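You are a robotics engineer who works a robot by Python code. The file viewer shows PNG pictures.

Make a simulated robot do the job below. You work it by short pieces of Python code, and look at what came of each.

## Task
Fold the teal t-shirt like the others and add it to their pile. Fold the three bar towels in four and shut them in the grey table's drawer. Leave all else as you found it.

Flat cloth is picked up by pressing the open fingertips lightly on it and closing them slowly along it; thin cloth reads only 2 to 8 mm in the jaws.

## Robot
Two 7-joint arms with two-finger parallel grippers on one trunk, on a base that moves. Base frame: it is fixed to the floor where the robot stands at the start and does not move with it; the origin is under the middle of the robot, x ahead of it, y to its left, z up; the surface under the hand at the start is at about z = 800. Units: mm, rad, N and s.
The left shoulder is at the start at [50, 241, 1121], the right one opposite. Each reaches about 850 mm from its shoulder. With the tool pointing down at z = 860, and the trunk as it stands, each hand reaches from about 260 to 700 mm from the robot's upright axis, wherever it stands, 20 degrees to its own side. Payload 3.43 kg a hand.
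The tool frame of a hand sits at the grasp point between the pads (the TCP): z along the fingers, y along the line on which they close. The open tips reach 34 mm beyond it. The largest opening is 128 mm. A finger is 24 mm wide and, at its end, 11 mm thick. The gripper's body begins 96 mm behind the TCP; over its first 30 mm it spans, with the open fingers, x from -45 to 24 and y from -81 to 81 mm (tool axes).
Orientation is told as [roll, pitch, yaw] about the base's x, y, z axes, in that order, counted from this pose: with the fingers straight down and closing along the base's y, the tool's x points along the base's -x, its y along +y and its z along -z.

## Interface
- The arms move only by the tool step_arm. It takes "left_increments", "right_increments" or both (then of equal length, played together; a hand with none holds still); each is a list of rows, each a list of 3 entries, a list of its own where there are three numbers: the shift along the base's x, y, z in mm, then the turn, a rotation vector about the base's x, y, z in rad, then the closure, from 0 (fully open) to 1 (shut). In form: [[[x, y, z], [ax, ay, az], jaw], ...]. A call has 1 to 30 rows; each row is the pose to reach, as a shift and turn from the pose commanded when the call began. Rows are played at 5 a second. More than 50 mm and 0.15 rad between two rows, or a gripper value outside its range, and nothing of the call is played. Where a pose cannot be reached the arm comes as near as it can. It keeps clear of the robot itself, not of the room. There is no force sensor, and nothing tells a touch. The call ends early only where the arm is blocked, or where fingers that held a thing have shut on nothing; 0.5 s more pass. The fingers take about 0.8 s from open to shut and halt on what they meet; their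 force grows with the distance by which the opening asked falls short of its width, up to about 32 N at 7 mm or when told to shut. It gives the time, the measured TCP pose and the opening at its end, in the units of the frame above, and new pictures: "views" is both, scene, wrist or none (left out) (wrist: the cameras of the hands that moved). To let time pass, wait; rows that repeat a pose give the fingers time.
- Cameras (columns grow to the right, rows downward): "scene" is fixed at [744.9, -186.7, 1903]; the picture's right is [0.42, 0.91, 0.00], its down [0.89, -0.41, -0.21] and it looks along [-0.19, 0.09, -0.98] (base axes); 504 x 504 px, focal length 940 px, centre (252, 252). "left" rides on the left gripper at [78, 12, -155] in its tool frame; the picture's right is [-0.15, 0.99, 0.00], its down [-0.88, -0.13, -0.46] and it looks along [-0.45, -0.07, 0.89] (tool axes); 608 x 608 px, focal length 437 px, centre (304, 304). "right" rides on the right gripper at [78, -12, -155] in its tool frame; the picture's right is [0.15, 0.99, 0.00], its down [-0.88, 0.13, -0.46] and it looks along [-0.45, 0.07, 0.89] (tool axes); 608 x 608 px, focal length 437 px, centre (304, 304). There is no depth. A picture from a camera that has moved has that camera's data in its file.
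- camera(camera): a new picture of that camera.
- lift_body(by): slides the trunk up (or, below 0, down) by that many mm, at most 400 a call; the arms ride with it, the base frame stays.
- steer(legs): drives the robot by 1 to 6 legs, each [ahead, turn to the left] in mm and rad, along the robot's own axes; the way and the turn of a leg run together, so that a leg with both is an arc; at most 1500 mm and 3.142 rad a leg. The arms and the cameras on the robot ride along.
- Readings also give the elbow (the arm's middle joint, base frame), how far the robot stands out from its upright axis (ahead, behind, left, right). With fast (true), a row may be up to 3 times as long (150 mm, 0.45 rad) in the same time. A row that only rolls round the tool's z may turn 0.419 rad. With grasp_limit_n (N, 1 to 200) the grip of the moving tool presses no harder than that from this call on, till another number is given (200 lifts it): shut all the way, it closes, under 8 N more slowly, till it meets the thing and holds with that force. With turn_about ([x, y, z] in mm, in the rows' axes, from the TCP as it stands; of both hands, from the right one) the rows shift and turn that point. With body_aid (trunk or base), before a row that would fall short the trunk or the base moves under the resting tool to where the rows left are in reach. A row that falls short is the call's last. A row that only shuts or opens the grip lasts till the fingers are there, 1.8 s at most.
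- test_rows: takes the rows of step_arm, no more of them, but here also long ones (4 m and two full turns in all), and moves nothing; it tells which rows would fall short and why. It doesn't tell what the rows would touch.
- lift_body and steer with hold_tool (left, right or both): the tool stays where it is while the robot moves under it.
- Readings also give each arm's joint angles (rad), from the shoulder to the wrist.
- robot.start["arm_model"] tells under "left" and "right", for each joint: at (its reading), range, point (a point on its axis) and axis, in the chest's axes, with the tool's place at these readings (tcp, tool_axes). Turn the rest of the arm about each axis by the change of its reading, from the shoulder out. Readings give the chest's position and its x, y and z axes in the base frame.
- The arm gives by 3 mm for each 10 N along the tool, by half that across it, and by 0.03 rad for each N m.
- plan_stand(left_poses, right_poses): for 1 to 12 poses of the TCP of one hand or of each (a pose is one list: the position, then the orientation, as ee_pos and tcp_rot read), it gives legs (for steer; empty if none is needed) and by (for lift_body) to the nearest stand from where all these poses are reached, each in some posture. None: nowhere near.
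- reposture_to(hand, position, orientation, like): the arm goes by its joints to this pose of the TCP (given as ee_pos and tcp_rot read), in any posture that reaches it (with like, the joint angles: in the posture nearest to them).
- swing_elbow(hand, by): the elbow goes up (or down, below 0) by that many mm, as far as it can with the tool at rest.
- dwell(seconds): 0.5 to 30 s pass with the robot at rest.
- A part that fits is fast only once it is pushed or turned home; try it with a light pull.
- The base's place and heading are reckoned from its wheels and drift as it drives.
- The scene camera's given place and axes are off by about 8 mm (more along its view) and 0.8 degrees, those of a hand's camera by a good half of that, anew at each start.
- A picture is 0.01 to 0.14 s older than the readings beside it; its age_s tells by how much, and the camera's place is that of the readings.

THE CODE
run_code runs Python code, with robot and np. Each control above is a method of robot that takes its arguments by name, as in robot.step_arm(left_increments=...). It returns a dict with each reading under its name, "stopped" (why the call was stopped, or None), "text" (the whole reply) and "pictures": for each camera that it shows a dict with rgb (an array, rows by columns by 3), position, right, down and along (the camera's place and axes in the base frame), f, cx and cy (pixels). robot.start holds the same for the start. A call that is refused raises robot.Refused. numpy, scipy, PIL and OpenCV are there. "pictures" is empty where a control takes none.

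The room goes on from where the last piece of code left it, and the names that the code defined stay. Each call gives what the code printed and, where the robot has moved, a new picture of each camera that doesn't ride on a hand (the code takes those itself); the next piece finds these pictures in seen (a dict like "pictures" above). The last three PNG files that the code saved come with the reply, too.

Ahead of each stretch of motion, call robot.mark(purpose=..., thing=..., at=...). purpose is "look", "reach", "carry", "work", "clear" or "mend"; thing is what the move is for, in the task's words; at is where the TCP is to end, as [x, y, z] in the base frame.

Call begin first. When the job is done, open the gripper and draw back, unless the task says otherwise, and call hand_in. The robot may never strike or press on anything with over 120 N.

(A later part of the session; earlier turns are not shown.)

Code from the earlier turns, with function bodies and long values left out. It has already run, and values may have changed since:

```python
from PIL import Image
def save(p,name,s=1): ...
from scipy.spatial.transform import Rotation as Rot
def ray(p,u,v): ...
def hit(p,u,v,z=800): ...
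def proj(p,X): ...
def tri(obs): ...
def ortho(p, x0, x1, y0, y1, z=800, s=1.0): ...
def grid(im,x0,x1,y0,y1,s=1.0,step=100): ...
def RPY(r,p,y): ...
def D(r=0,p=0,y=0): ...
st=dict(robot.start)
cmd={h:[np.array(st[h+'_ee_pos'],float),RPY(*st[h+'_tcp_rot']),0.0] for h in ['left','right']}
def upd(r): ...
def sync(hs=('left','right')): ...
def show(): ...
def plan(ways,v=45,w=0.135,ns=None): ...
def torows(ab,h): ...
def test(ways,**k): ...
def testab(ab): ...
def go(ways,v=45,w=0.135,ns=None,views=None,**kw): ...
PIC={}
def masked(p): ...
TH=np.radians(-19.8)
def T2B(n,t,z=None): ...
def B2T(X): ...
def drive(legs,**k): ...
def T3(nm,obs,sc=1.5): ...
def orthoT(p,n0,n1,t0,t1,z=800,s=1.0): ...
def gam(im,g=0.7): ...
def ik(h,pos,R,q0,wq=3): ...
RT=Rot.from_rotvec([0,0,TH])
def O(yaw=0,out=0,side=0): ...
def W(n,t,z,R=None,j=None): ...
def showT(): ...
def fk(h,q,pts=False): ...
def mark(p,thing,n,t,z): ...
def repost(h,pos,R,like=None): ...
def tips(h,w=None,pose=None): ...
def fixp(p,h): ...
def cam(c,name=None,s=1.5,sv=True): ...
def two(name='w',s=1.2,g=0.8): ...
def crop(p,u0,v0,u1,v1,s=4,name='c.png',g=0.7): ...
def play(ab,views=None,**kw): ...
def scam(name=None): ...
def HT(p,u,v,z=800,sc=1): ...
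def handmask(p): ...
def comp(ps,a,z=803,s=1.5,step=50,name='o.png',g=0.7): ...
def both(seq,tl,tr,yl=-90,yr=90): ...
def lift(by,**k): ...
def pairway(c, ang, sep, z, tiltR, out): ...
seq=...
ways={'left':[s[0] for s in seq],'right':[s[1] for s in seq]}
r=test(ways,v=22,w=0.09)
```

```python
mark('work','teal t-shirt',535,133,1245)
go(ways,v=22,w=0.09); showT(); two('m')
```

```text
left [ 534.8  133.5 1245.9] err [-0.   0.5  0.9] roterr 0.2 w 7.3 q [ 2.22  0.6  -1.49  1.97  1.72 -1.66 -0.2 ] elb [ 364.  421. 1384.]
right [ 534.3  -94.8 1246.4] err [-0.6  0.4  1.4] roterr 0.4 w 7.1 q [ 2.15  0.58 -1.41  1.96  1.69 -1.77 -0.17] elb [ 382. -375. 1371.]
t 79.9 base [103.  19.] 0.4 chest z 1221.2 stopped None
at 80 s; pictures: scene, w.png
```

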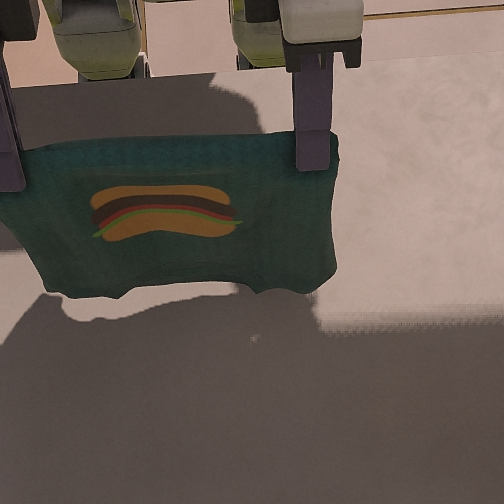

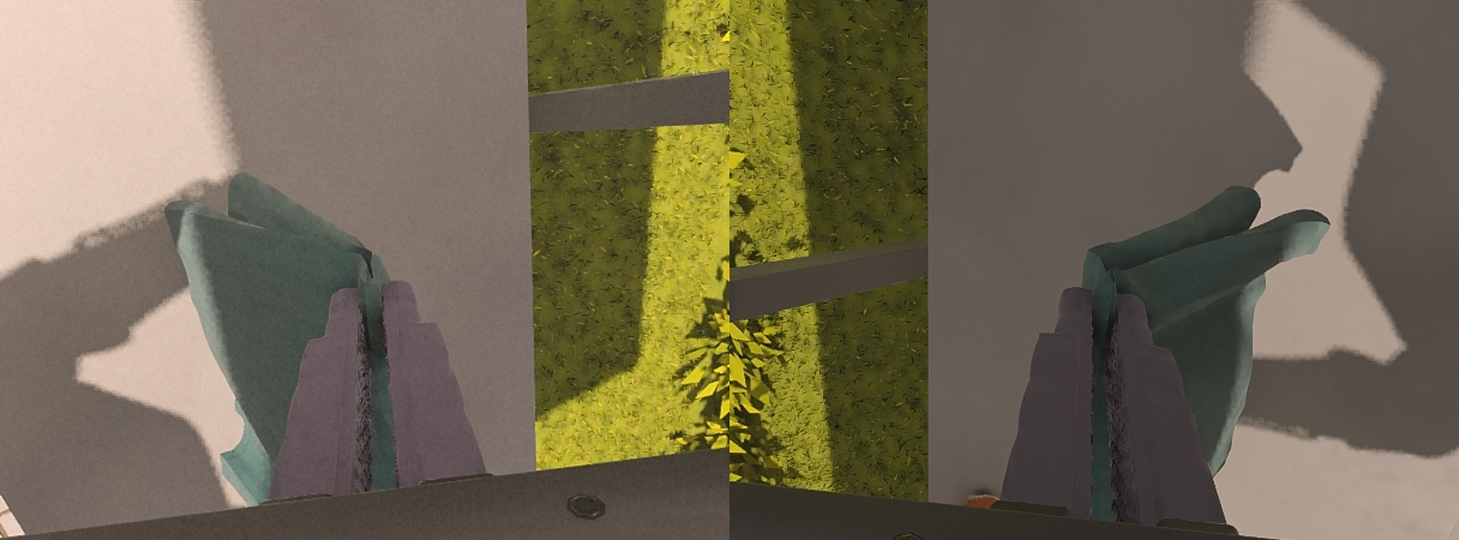

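```python
def simlegs(legs,verbose=True):
    b=st['robot x, y, heading']; n,t=B2T([b[0],b[1]]); a=b[2]-TH; path=[(n,t,a)]
    for d,th in legs:
        for i in range(20):
            n+=d/20*np.cos(a+th/40); t+=d/20*np.sin(a+th/40); a+=th/20; path.append((n,t,a))
        if verbose: print(round(n),round(t),round(np.degrees(a),1))
    path=np.array(path); print('max hip n',(path[:,0]+200*abs(np.sin(path[:,2]))+70*np.cos(path[:,2])).max().round())
    return path
legs=[[-215,-1.367],[470,0],[85,1.10]]
simlegs(legs)
mark('carry','teal t-shirt',520,-380,1245)
r=drive(legs); print(r['text'].split('\n')[0], r['stopped']); showT(); two('n')
```

```text
-52 143 -77.9
47 -316 -77.9
102 -375 -14.9
max hip n 263.0
t: 89.5 None
left [ 571.1 -349.2 1246. ] err [0. 0. 0.] roterr 0.0 w 6.9 q [ 2.22  0.6  -1.49  1.96  1.72 -1.67 -0.2 ] elb [ 467.  -32. 1384.]
right [ 522.1 -571.2 1245.9] err [0. 0. 0.] roterr 0.0 w 6.9 q [ 2.15  0.59 -1.41  1.96  1.68 -1.76 -0.17] elb [ 311. -812. 1370.]
t 89.5 base [ 127. -365.] -12.4 chest z 1221.2 stopped None
at 90 s; pictures: scene, w.png
```

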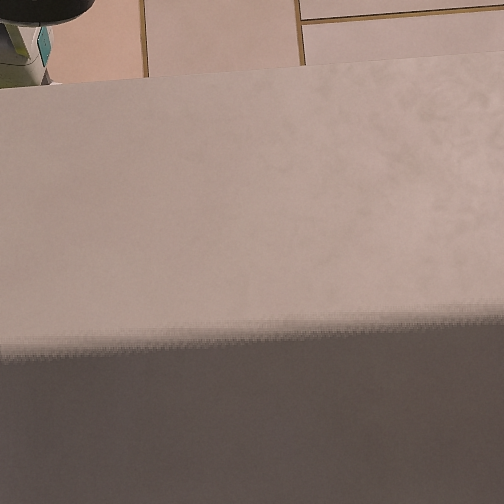

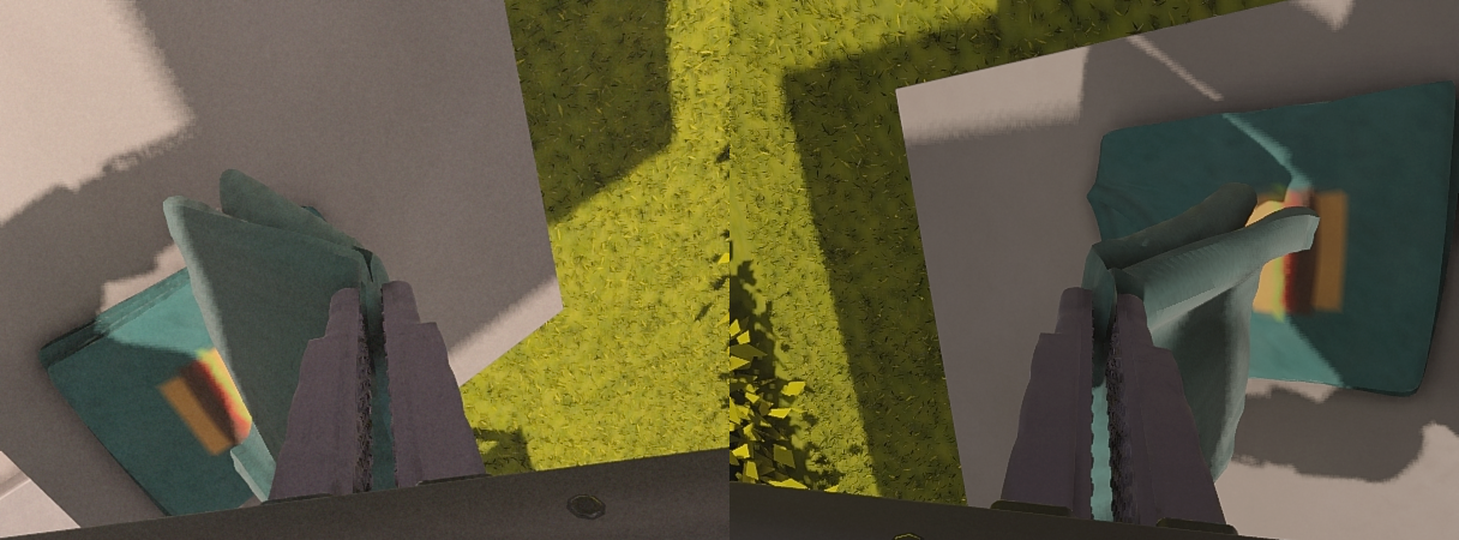

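```python
showT()
Ln,Rn=PIC['nL'],PIC['nR']
def T2(nm,l,r,sc=1.2):
    X,e=tri([(PIC['L'],l[0]/sc,l[1]/sc),(PIC['R'],(r[0]-608*sc)/sc,r[1]/sc)]); print(nm,B2T(X).round(),e); return B2T(X)
T2('burger c1',(159,388),(1342,311)); T2('burger c2',(213,455),(1347,193)); T2('table corner',(563,310),(896,89)); T2('pile corner',(48,368),(1415,388))
print('far edge',HT(Ln,504,0,800,1.2),HT(Ln,563,310,800,1.2),HT(Rn,896-729.6,89,800,1.2),HT(Rn,968-729.6,505,800,1.2))
print('right edge',HT(Rn,1290-729.6,0,800,1.2),'near edge',HT(Ln,0,450,800,1.2),HT(Ln,80,527,800,1.2))
a=(300,850,-800,-330)
Image.fromarray(np.hstack([grid(gam(orthoT(p,*a,z=840,s=1.4)),*a,s=1.4,step=50) for p in (Ln,Rn)])).save('o.png')
```

```text
left [ 571.1 -349.2 1246. ] err [0. 0. 0.] roterr 0.0 w 6.9 q [ 2.22  0.6  -1.49  1.96  1.72 -1.67 -0.2 ] elb [ 467.  -32. 1384.]
right [ 522.1 -571.2 1245.9] err [0. 0. 0.] roterr 0.0 w 6.9 q [ 2.15  0.59 -1.41  1.96  1.68 -1.76 -0.17] elb [ 311. -812. 1370.]
t 89.5 base [ 127. -365.] -12.4 chest z 1221.2 stopped None
burger c1 [ 482. -497.  841.] [array([-0.7,  0.3]), array([-0.9, -0.2])]
burger c2 [ 488. -605.  838.] [array([-0.3,  0.1]), array([-0.5, -0. ])]
table corner [1080. -761.  806.] [array([ 0.8, -0. ]), array([0.9, 0.2])]
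pile corner [ 411. -425.  834.] [array([-0.2,  0.1]), array([-0.3, -0.1])]
far edge [1069.3 -299.9  800. ] [1084.2 -764.7  800. ] [1088.9 -762.5  800. ] [1068.4  -77.9  800. ]
right edge [ 556.2 -775.7  800. ] near edge [ 321.2 -485.7  800. ] [ 323.9 -613.7  800. ]
at 90 s; pictures: o.png
```

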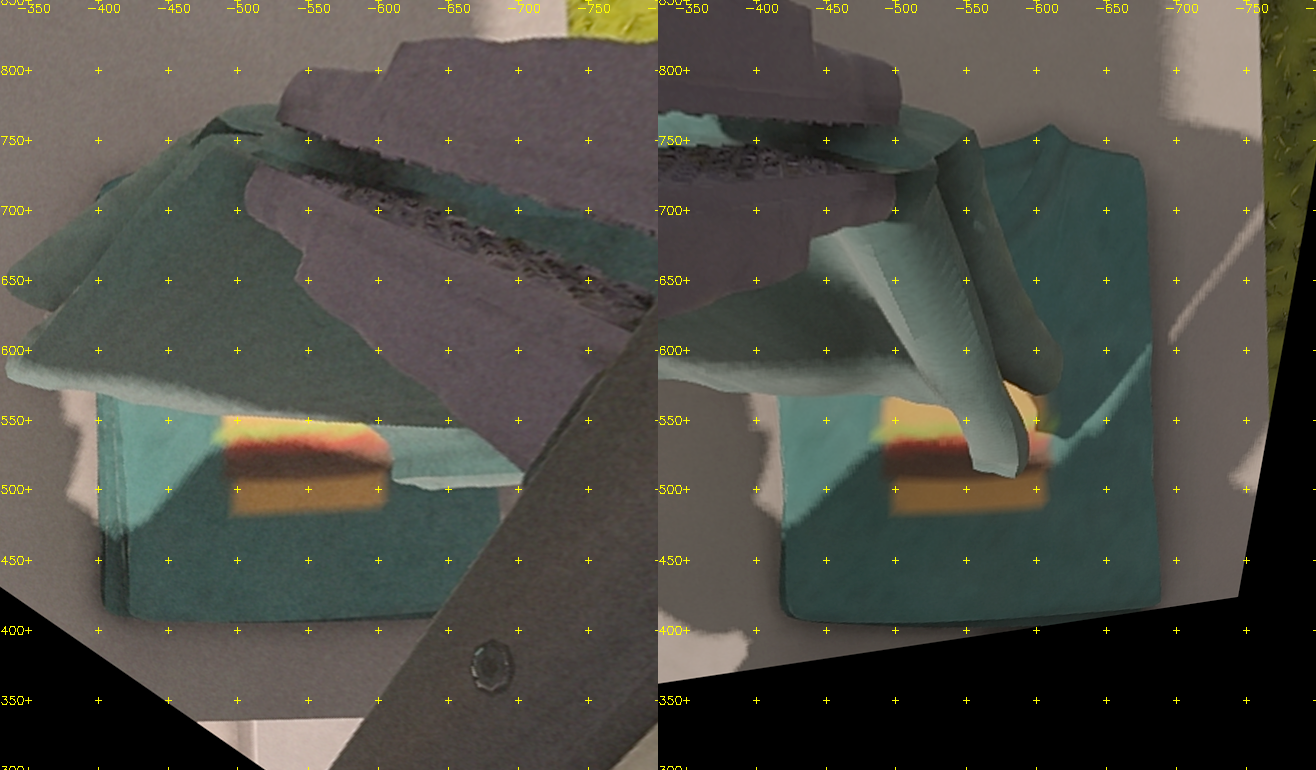

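```python
def pairtip(n,t,z,out,ang=-88.3,sep=228,tiltR=2):
    o=np.radians(out); a=np.radians(ang+90)
    return pairway((n-34*np.sin(o)*np.cos(a),t-34*np.sin(o)*np.sin(a)),ang,sep,z+34*np.cos(o),tiltR,out)
def pw(seq): return {'left':[s[0] for s in seq],'right':[s[1] for s in seq]}
s1=[pairtip(700,-525,1215,30,-92),pairtip(785,-537,1195,30)]
s2=[pairtip(783,-537,1172,30),pairtip(610,-542,1010,24),pairtip(462,-546,878,17),pairtip(430,-547,864,15)]
r=test(pw(s1+s2),v=25)
if 'every row' in r['text']:
    mark('carry','teal t-shirt',768,-423,1224)
    go(pw(s1),v=[22,14],w=0.06); showT(); two('o')
```

```text
32 rows: every row is in reach
left [ 764.1 -423.5 1224.4] err [-0.4  0.2 -0. ] roterr 0.3 w 6.9 q [ 2.04  0.16 -1.67  1.06  1.51 -1.55 -0.46] elb [ 504. -171. 1359.]
right [ 771.2 -651.4 1224.7] err [-0.1  0.1  0.3] roterr 0.3 w 6.9 q [ 1.91  0.3  -1.48  0.88  1.49 -1.44 -1.2 ] elb [ 387. -743. 1323.]
t 95.5 base [ 127. -365.] -12.4 chest z 1220.3 stopped None
at 96 s; pictures: scene, w.png
```

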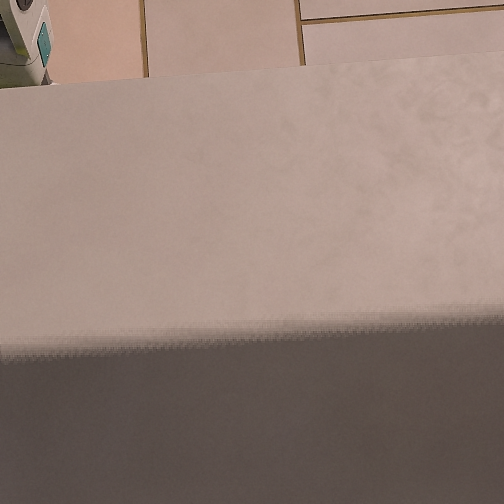

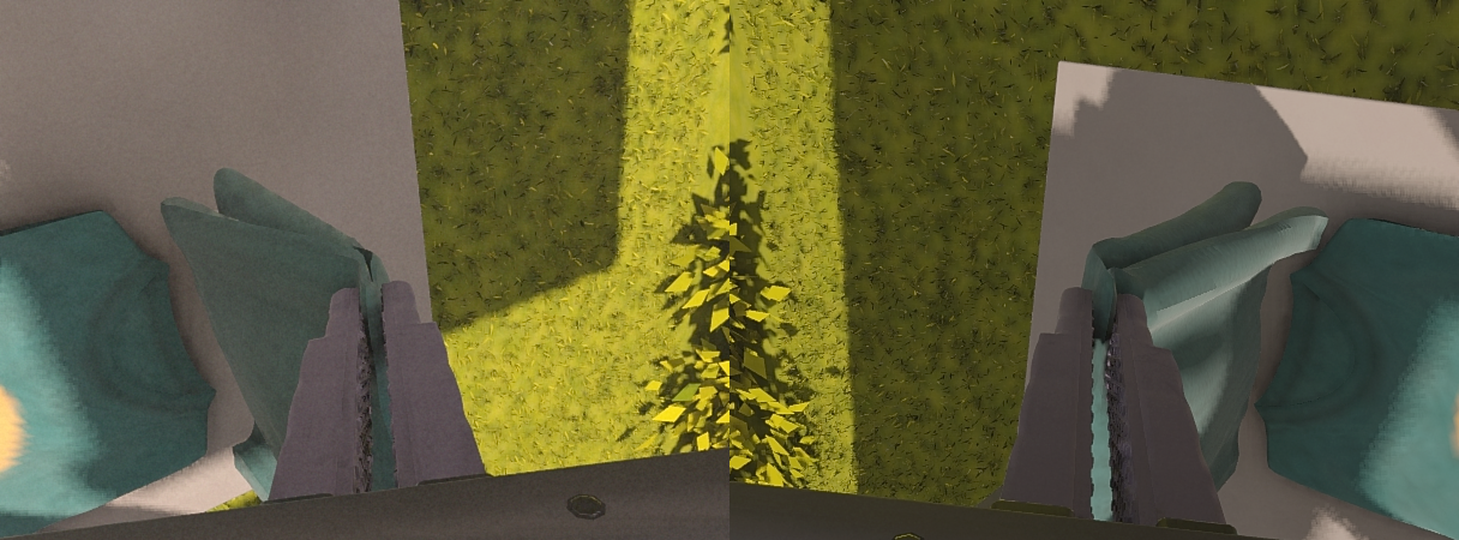

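```python
T2('hem right',(234,450),(1326,217)); T2('collar',(168,265),(1253,408)); T2('collar',(215,392),(1293,272))
mark('carry','teal t-shirt',598,-428,1041)
go(pw(s2[:2]),v=[12,19]); showT(); two('p')
```

```text
hem right [ 761. -674.  855.] [array([-4.5,  1.8]), array([-6.2, -1. ])]
collar [ 760. -465.  832.] [array([ 0.8, -0.2]), array([0.7, 0.2])]
collar [ 769. -614.  822.] [array([-0.,  0.]), array([-0., -0.])]
left [ 592.4 -428.  1041. ] err [-0.2  0.5 -0.1] roterr 0.3 w 6.9 q [ 1.87  0.29 -1.78  1.86  1.41 -1.47  0.26] elb [ 525. -135. 1308.]
right [ 599.2 -656.7 1040.9] err [-0.5 -0.2 -0.2] roterr 0.4 w 6.9 q [ 1.7   0.83 -1.62  1.92  1.33 -1.34 -0.67] elb [ 297. -870. 1250.]
t 99.3 base [ 127. -365.] -12.4 chest z 1221.8 stopped None
at 100 s; pictures: scene, w.png
```

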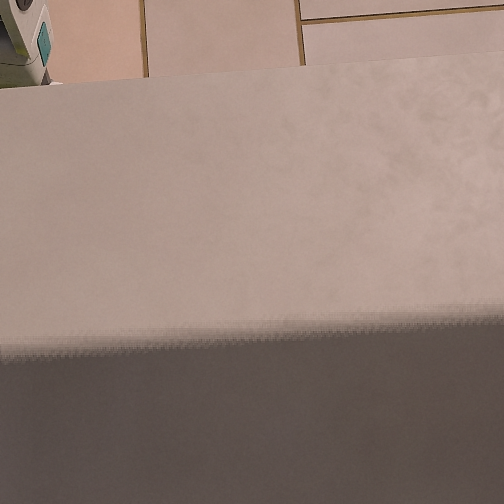

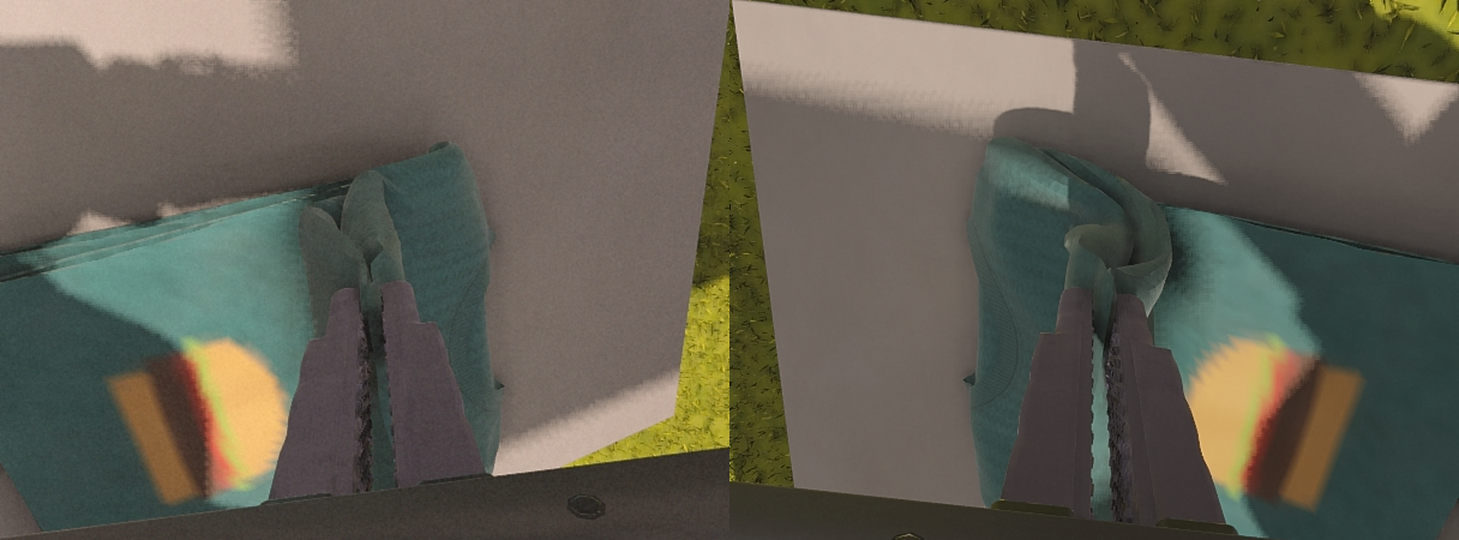

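```python
mark('carry','teal t-shirt',420,-433,897)
go(pw(s2[2:]),v=[19,10]); showT(); two('q')
```

```text
left [ 417.6 -432.9  896.8] err [-0.   0.4 -0. ] roterr 0.1 w 6.9 q [ 1.59  0.06 -1.93  2.11  1.21 -1.44  0.79] elb [ 530. -209. 1221.]
right [ 424.8 -661.7  896.9] err [-0.  -0.6  0.1] roterr 0.3 w 6.9 q [ 1.43  1.11 -1.83  2.39  0.99 -1.27 -0.42] elb [ 216. -908. 1195.]
t 103.0 base [ 127. -366.] -12.4 chest z 1221.5 stopped None
at 103 s; pictures: scene, w.png
```

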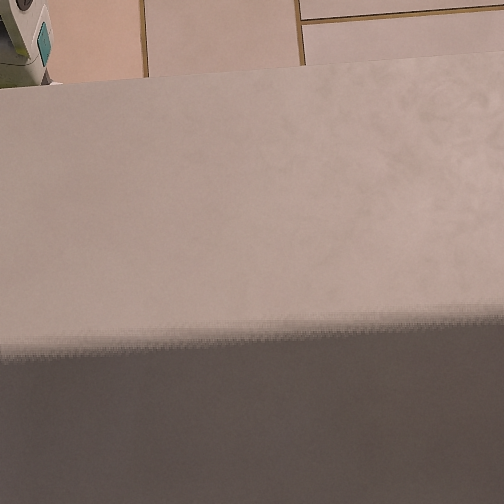

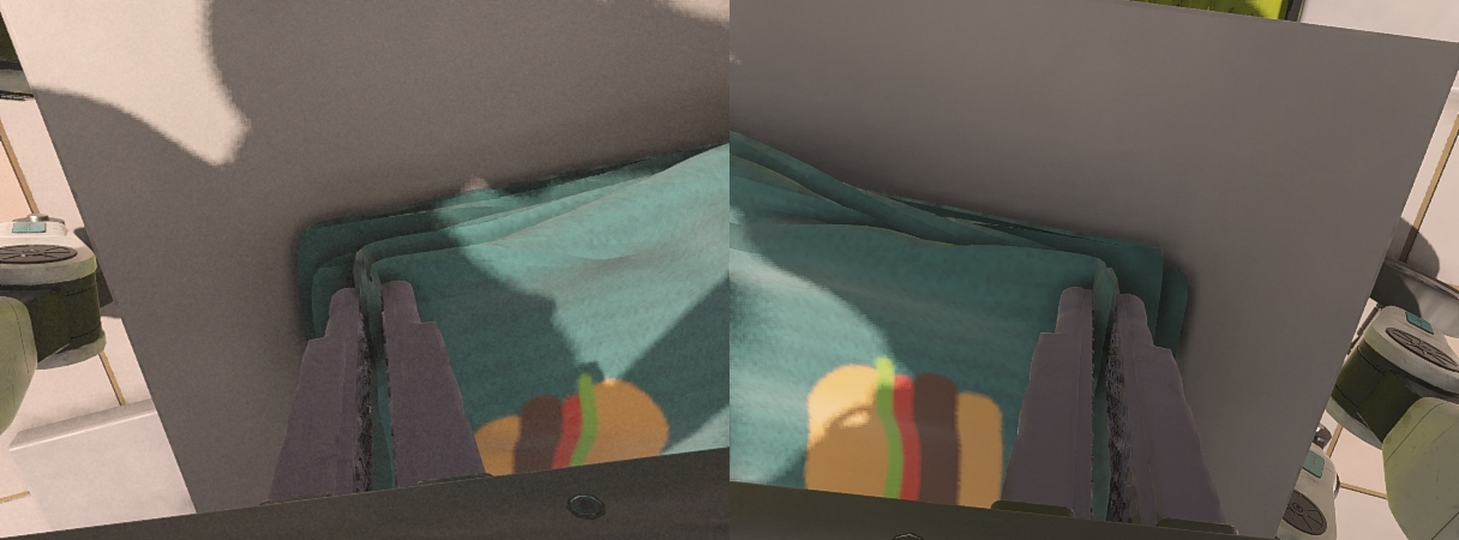

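```python
def wj(w,j): return tuple((a[0],a[1],j) for a in w)
s=[wj(pairtip(429,-547,855,15),1),wj(pairtip(428,-547,857,15),.68),wj(pairtip(420,-547,862,12),.64),wj(pairtip(415,-547,885,8),.62),wj(pairtip(430,-547,930,4),.6),wj(pairtip(560,-547,1130,0,sep=300),.3)]
r=test(pw(s),v=[10,10,8,12,25,42],ns=[1,3,2,0,0,0])
if 'every row' in r['text']:
    mark('clear','teal t-shirt',556,-397,1164)
    go(pw(s),v=[10,10,8,12,25,42],ns=[1,3,2,0,0,0]); showT(); two('r')
    a=(330,850,-760,-340)
    Image.fromarray(np.hstack([grid(gam(orthoT(p,*a,z=848,s=1.6)),*a,s=1.6,step=50) for p in (PIC['L'],PIC['R'])])).save('o.png')
```

```text
16 rows: every row is in reach
left [ 555.1 -397.1 1164.2] err [-0.4  0.1  0.2] roterr 0.2 w 90.1 q [ 1.94  0.37 -1.47  1.6   1.93 -1.79 -0.04] elb [ 516. -108. 1329.]
right [ 563.5 -696.8 1164.5] err [-0.8  0.4  0.5] roterr 0.2 w 90.1 q [ 1.96  0.68 -1.57  1.47  1.82 -1.85 -1.  ] elb [ 316. -839. 1316.]
t 114.4 base [ 127. -366.] -12.4 chest z 1221.0 stopped None
at 114 s; pictures: scene, w.png, o.png
```

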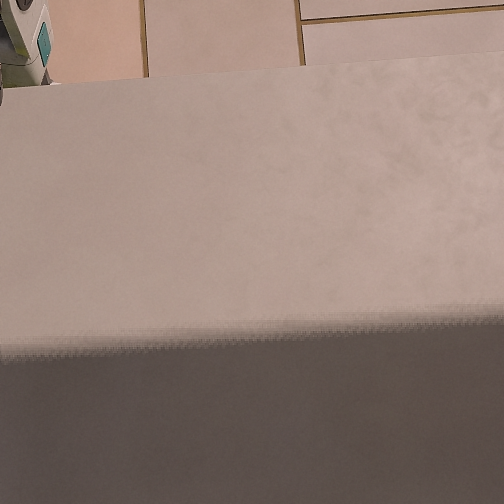

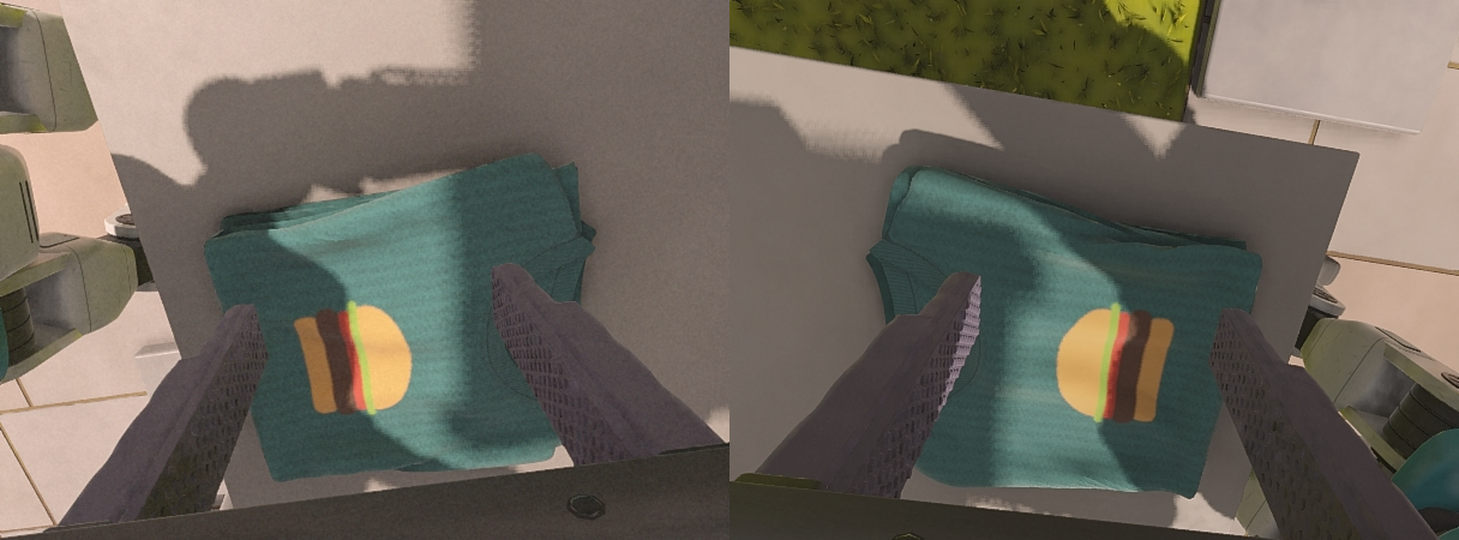

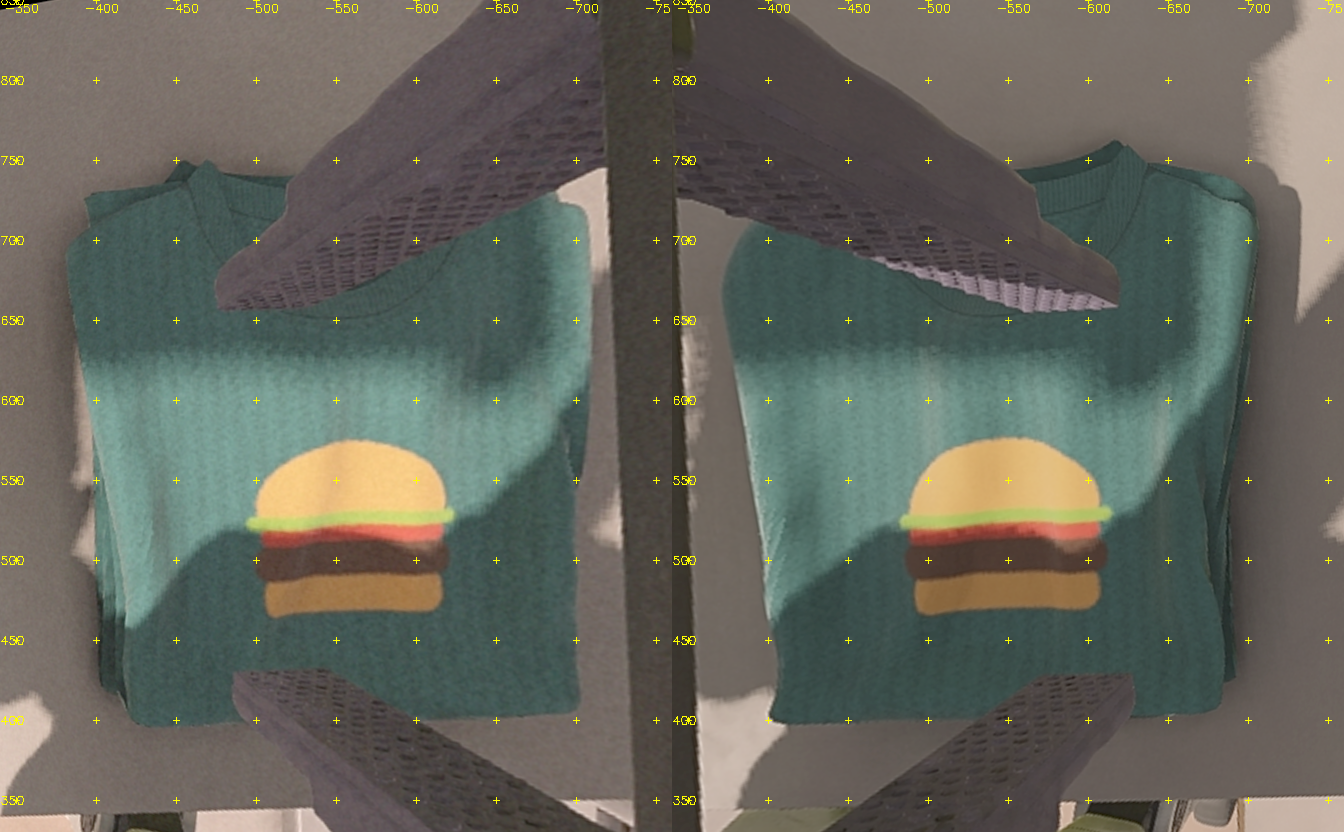

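```python
L=PIC['L'];R=PIC['R']
a=crop(L,150,100,520,420,2.6,None,0.65); Image.fromarray(a).save('c.png')
b=crop(R,90,110,470,430,2.6,None,0.65); Image.fromarray(b).save('d.png')
T2('burger bl',(293,320),(1154,421)); T2('burger br',(315,412),(1173,320)); T2('lettuce l',(351,301),(1099,424)); T2('lettuce r',(373,414),(1116,304))
T2('fold left corner',(206,243),(1192,498)); T2('fold right corner',(273,481),(1261,255))
T2('shoulder left',(535,153),(925,484)); T2('shoulder right',(552,455),(915,170))
print(B2T(L['position']),B2T(R['position']))
```

```text
burger bl [ 468. -502.  862.] [array([ 0.3, -0. ]), array([0.3, 0.1])]
burger br [ 472. -609.  855.] [array([ 1.5, -0.3]), array([1.7, 0.4])]
lettuce l [ 524. -489.  863.] [array([-0.6,  0.1]), array([-0.6, -0.1])]
lettuce r [ 530. -617.  859.] [array([0.1, 0. ]), array([0.1, 0.1])]
fold left corner [ 408. -419.  871.] [array([0.1, 0. ]), array([0.1, 0.1])]
fold right corner [ 413. -686.  866.] [array([ 1.3, -0.4]), array([1.6, 0.4])]
shoulder left [ 693. -380.  862.] [array([ 2.7, -0.3]), array([ 2. , -0.1])]
shoulder right [ 721. -700.  848.] [array([-0.2,  0. ]), array([-0.2,  0. ])]
[ 561.95895716 -319.95392054 1319.33830092] [ 577.71695143 -768.31810168 1321.49878598]
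at 114 s; pictures: c.png, d.png
```

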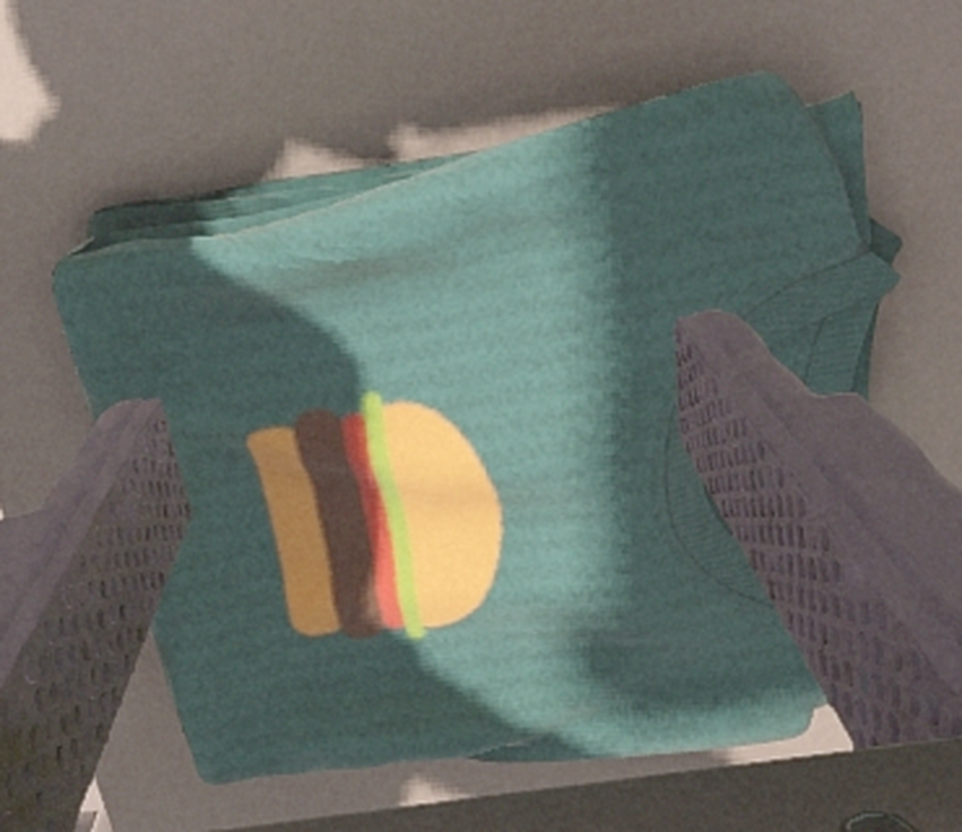

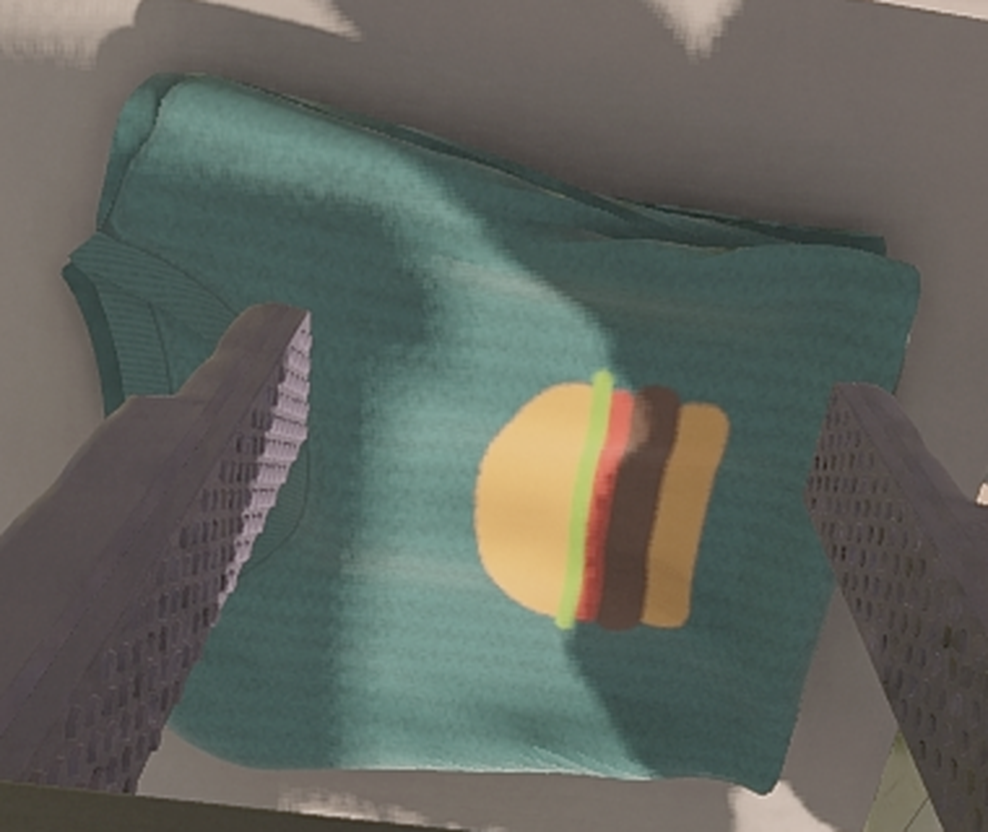

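```python
Rl=O(-88.3);Rr=O(91.7)
ways={'left':[W(668,-348,930,Rl,.45),W(668,-350,850),W(668,-391,850)],'right':[W(676,-732,930,Rr,.45),W(676,-730,850),W(676,-692,850)]}
r=test(ways,v=[40,22,6])
if 'every row' in r['text']:
    mark('work','teal t-shirt',668,-391,850)
    go(ways,v=[40,22,6]); showT(); two('s')
```

```text
18 rows: every row is in reach
left [ 668.6 -385.7  850.3] err [2.3 4.8 0.3] roterr 1.1 w 69.9 q [ 1.4   0.3  -1.75  1.2   1.49 -1.32 -0.39] elb [ 532. -135. 1167.]
right [ 675.6 -696.2  850.3] err [-1.8 -3.8  0.3] roterr 0.7 w 69.9 q [ 1.39  0.34 -1.72  0.84  1.57 -1.31 -1.3 ] elb [ 393. -759. 1165.]
t 118.3 base [ 127. -365.] -12.4 chest z 1221.9 stopped None
at 119 s; pictures: scene, w.png
```

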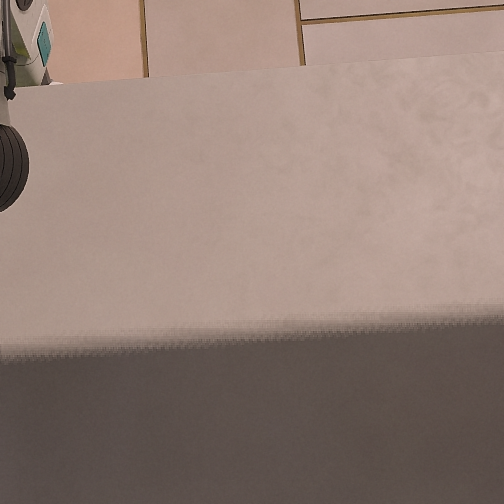

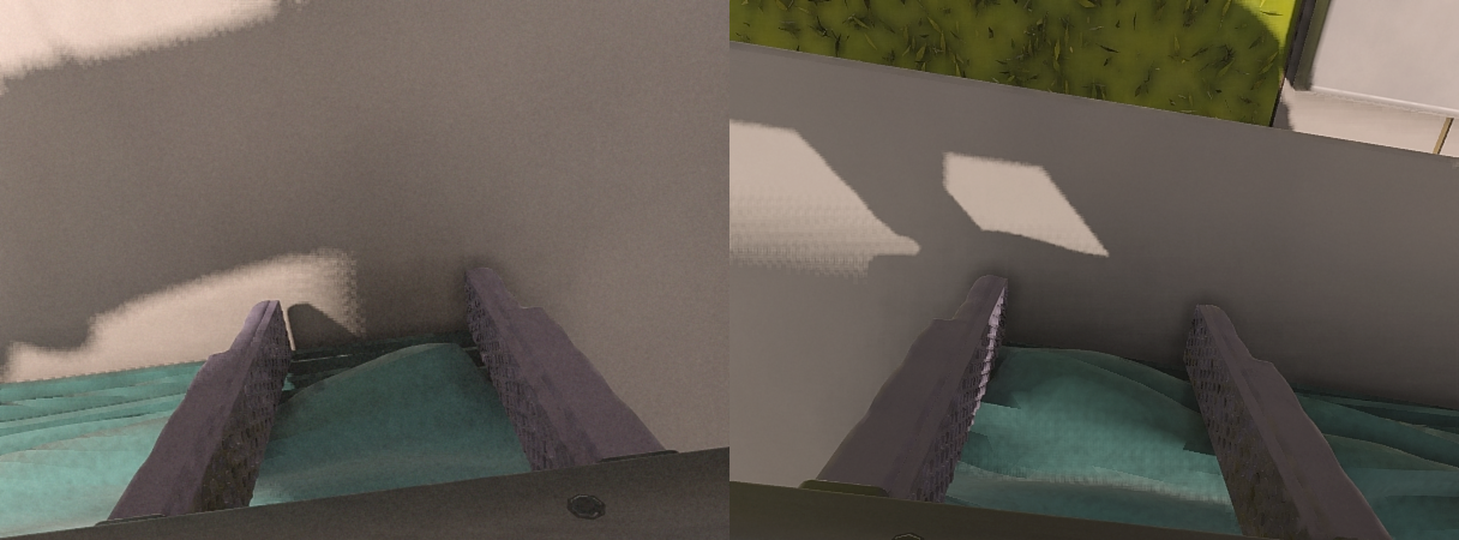

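```python
mark('clear','teal t-shirt',560,-380,1164)
go({'left':[W(668,-355,853),W(660,-350,920),W(570,-375,1164,None,0)],'right':[W(676,-727,853),W(668,-730,920),W(578,-712,1164,None,0)]},v=[12,30,42]); showT(); two('t')
a=(330,850,-760,-340)
Image.fromarray(np.hstack([grid(gam(orthoT(p,*a,z=858,s=1.6)),*a,s=1.6,step=50) for p in (PIC['L'],PIC['R'])])).save('o.png')
```

```text
left [ 570.1 -374.9 1164. ] err [0.1 0.1 0. ] roterr 0.1 w 128.1 q [ 1.93  0.44 -1.48  1.61  1.92 -1.8  -0.1 ] elb [ 515.  -89. 1326.]
right [ 577.8 -711.6 1164.2] err [-0.   0.4  0.2] roterr 0.2 w 128.1 q [ 1.94  0.68 -1.57  1.37  1.82 -1.85 -1.08] elb [ 320. -837. 1313.]
t 121.9 base [ 127. -365.] -12.4 chest z 1221.4 stopped None
at 122 s; pictures: scene, w.png, o.png
```

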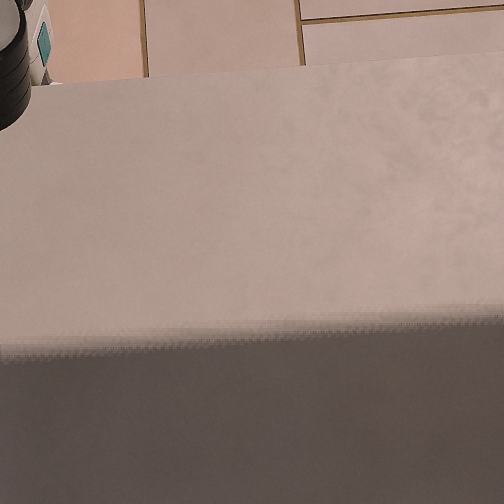

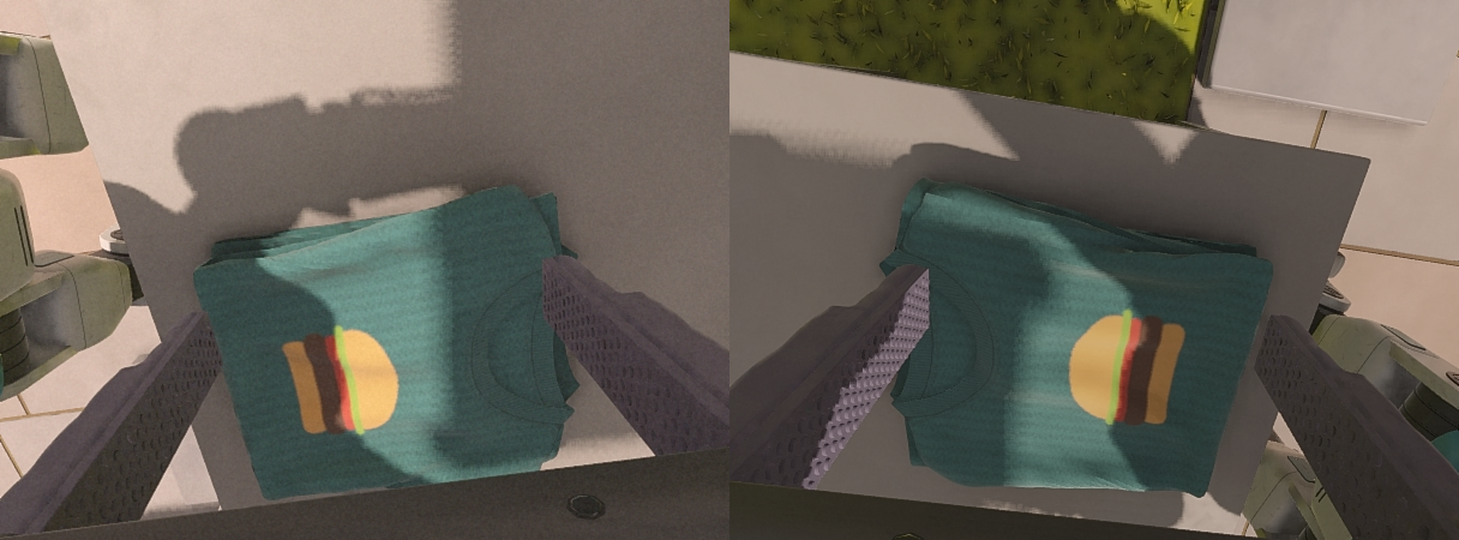

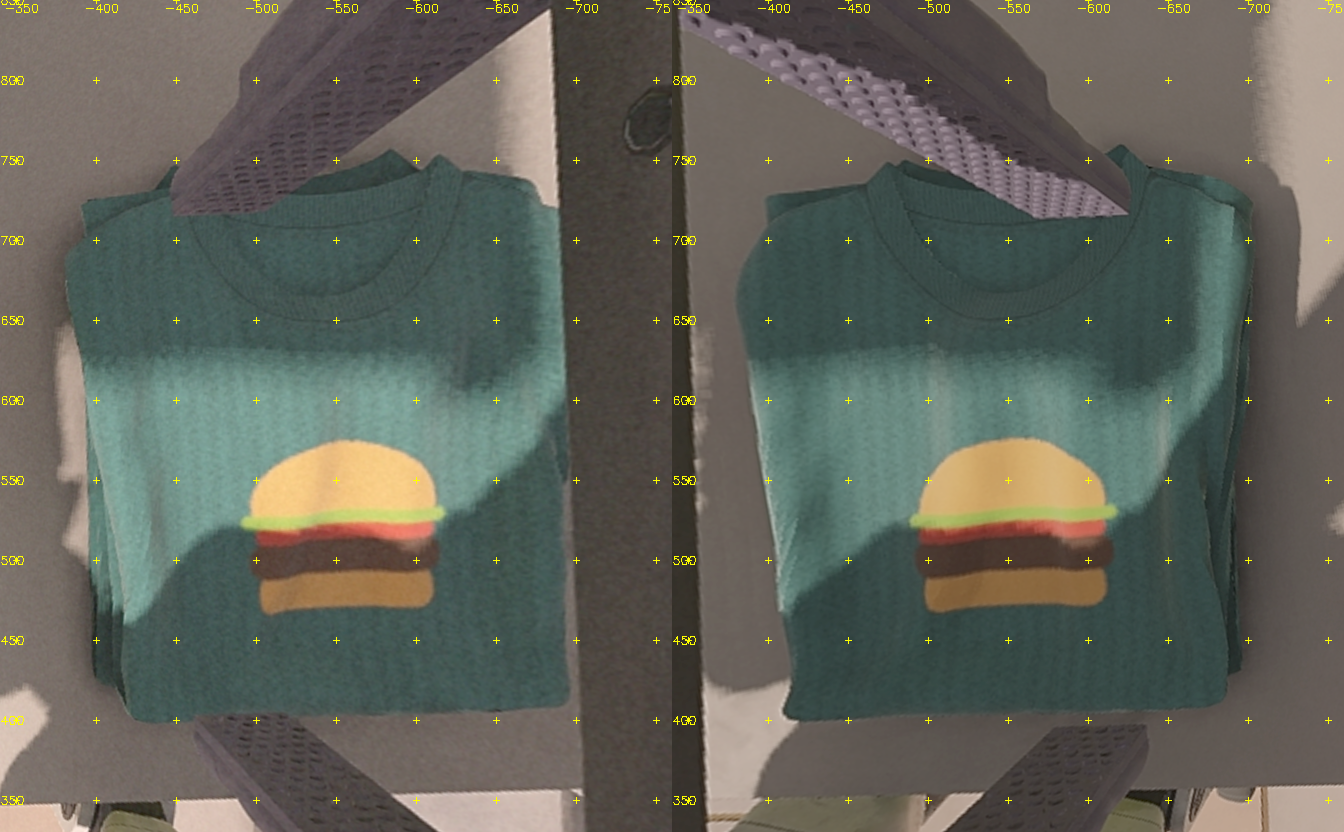

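```python
mark('work','teal t-shirt',678,-414,875)
go({'left':[W(676,-350,935,Rl,.55),W(678,-353,875),W(678,-394,875)],'right':[W(688,-730,935,Rr,.5),W(690,-727,875),W(690,-688,875)]},v=[42,22,8]); showT()
e=max(np.linalg.norm(np.array(st[h+'_ee_pos'])-cmd[h][0]) for h in cmd)
if e<3:
    go({'left':[W(678,-416,876)],'right':[W(690,-675,876)]},v=[6]); showT()
two('u')
```

```text
left [ 677.8 -393.6  874.7] err [-0.1  0.5 -0.3] roterr 0.3 w 57.3 q [ 1.44  0.29 -1.72  1.18  1.52 -1.35 -0.42] elb [ 534. -137. 1177.]
right [ 689.9 -688.8  875. ] err [-0.4 -0.7  0. ] roterr 0.2 w 64.0 q [ 1.42  0.3  -1.69  0.77  1.59 -1.36 -1.33] elb [ 402. -747. 1174.]
t 125.6 base [ 127. -366.] -12.4 chest z 1220.5 stopped None
left [ 677.9 -416.   875.7] err [-0.1  0.1 -0.3] roterr 0.3 w 57.3 q [ 1.43  0.22 -1.71  1.11  1.52 -1.36 -0.42] elb [ 534. -160. 1175.]
right [ 689.7 -675.9  876.7] err [-0.6 -0.8  0.7] roterr 0.2 w 63.8 q [ 1.43  0.29 -1.69  0.8   1.58 -1.36 -1.3 ] elb [ 403. -744. 1175.]
t 126.9 base [ 127. -366.] -12.4 chest z 1220.5 stopped None
at 127 s; pictures: scene, w.png
```

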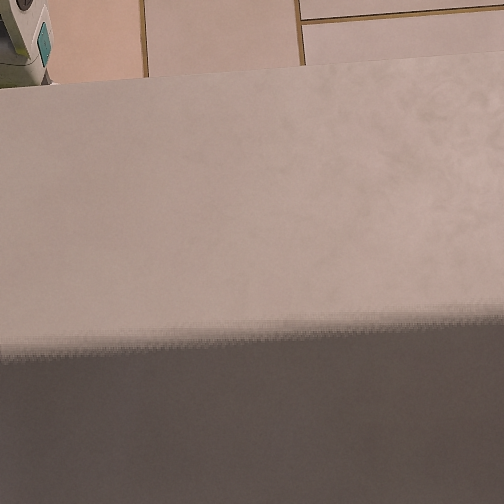

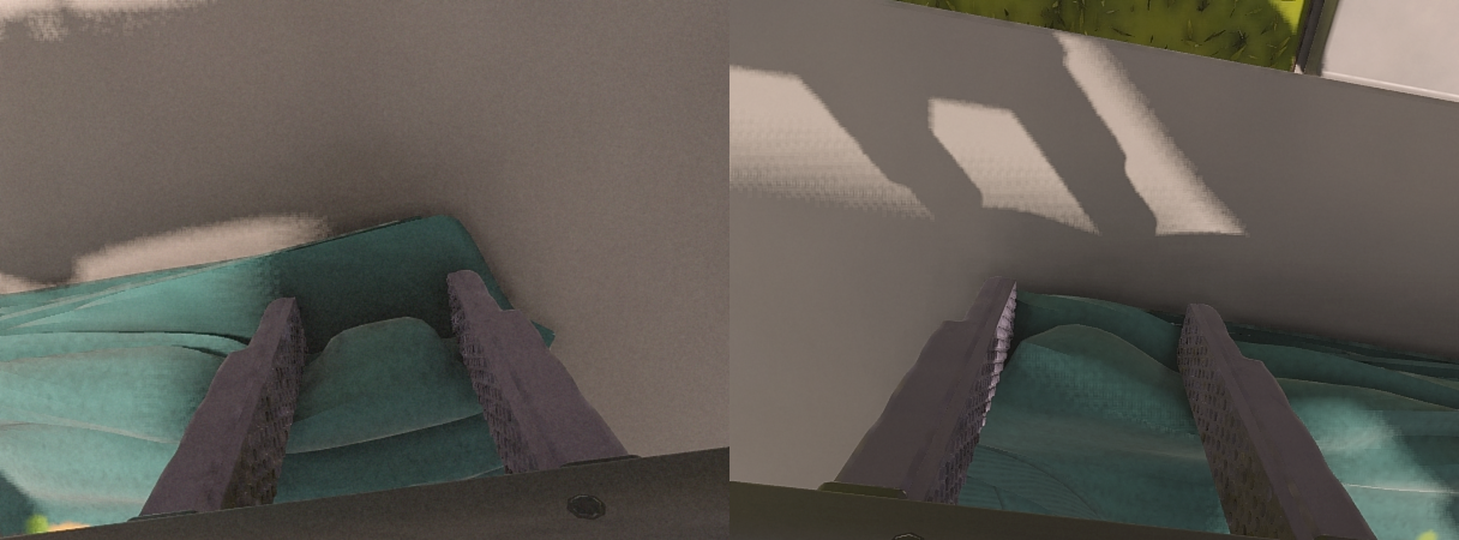

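```python
mark('clear','teal t-shirt',570,-375,1164)
go({'left':[W(678,-365,881),W(668,-355,930),W(570,-375,1164,None,0)],'right':[W(690,-720,881),W(678,-728,930),W(578,-712,1164,None,0)]},v=[14,30,42]); showT(); two('v')
a=(330,850,-760,-340)
Image.fromarray(np.hstack([grid(gam(orthoT(p,*a,z=858,s=1.6)),*a,s=1.6,step=50) for p in (PIC['L'],PIC['R'])])).save('o.png')
```

```text
left [ 569.7 -375.  1164.2] err [-0.3  0.1  0.2] roterr 0.1 w 128.1 q [ 1.92  0.44 -1.46  1.61  1.91 -1.81 -0.09] elb [ 516.  -90. 1323.]
right [ 577.8 -711.9 1163.9] err [-0.1  0.2 -0.1] roterr 0.2 w 127.5 q [ 1.93  0.68 -1.56  1.37  1.81 -1.86 -1.08] elb [ 320. -838. 1311.]
t 130.3 base [ 127. -366.] -12.4 chest z 1221.1 stopped None
at 130 s; pictures: scene, w.png, o.png
```

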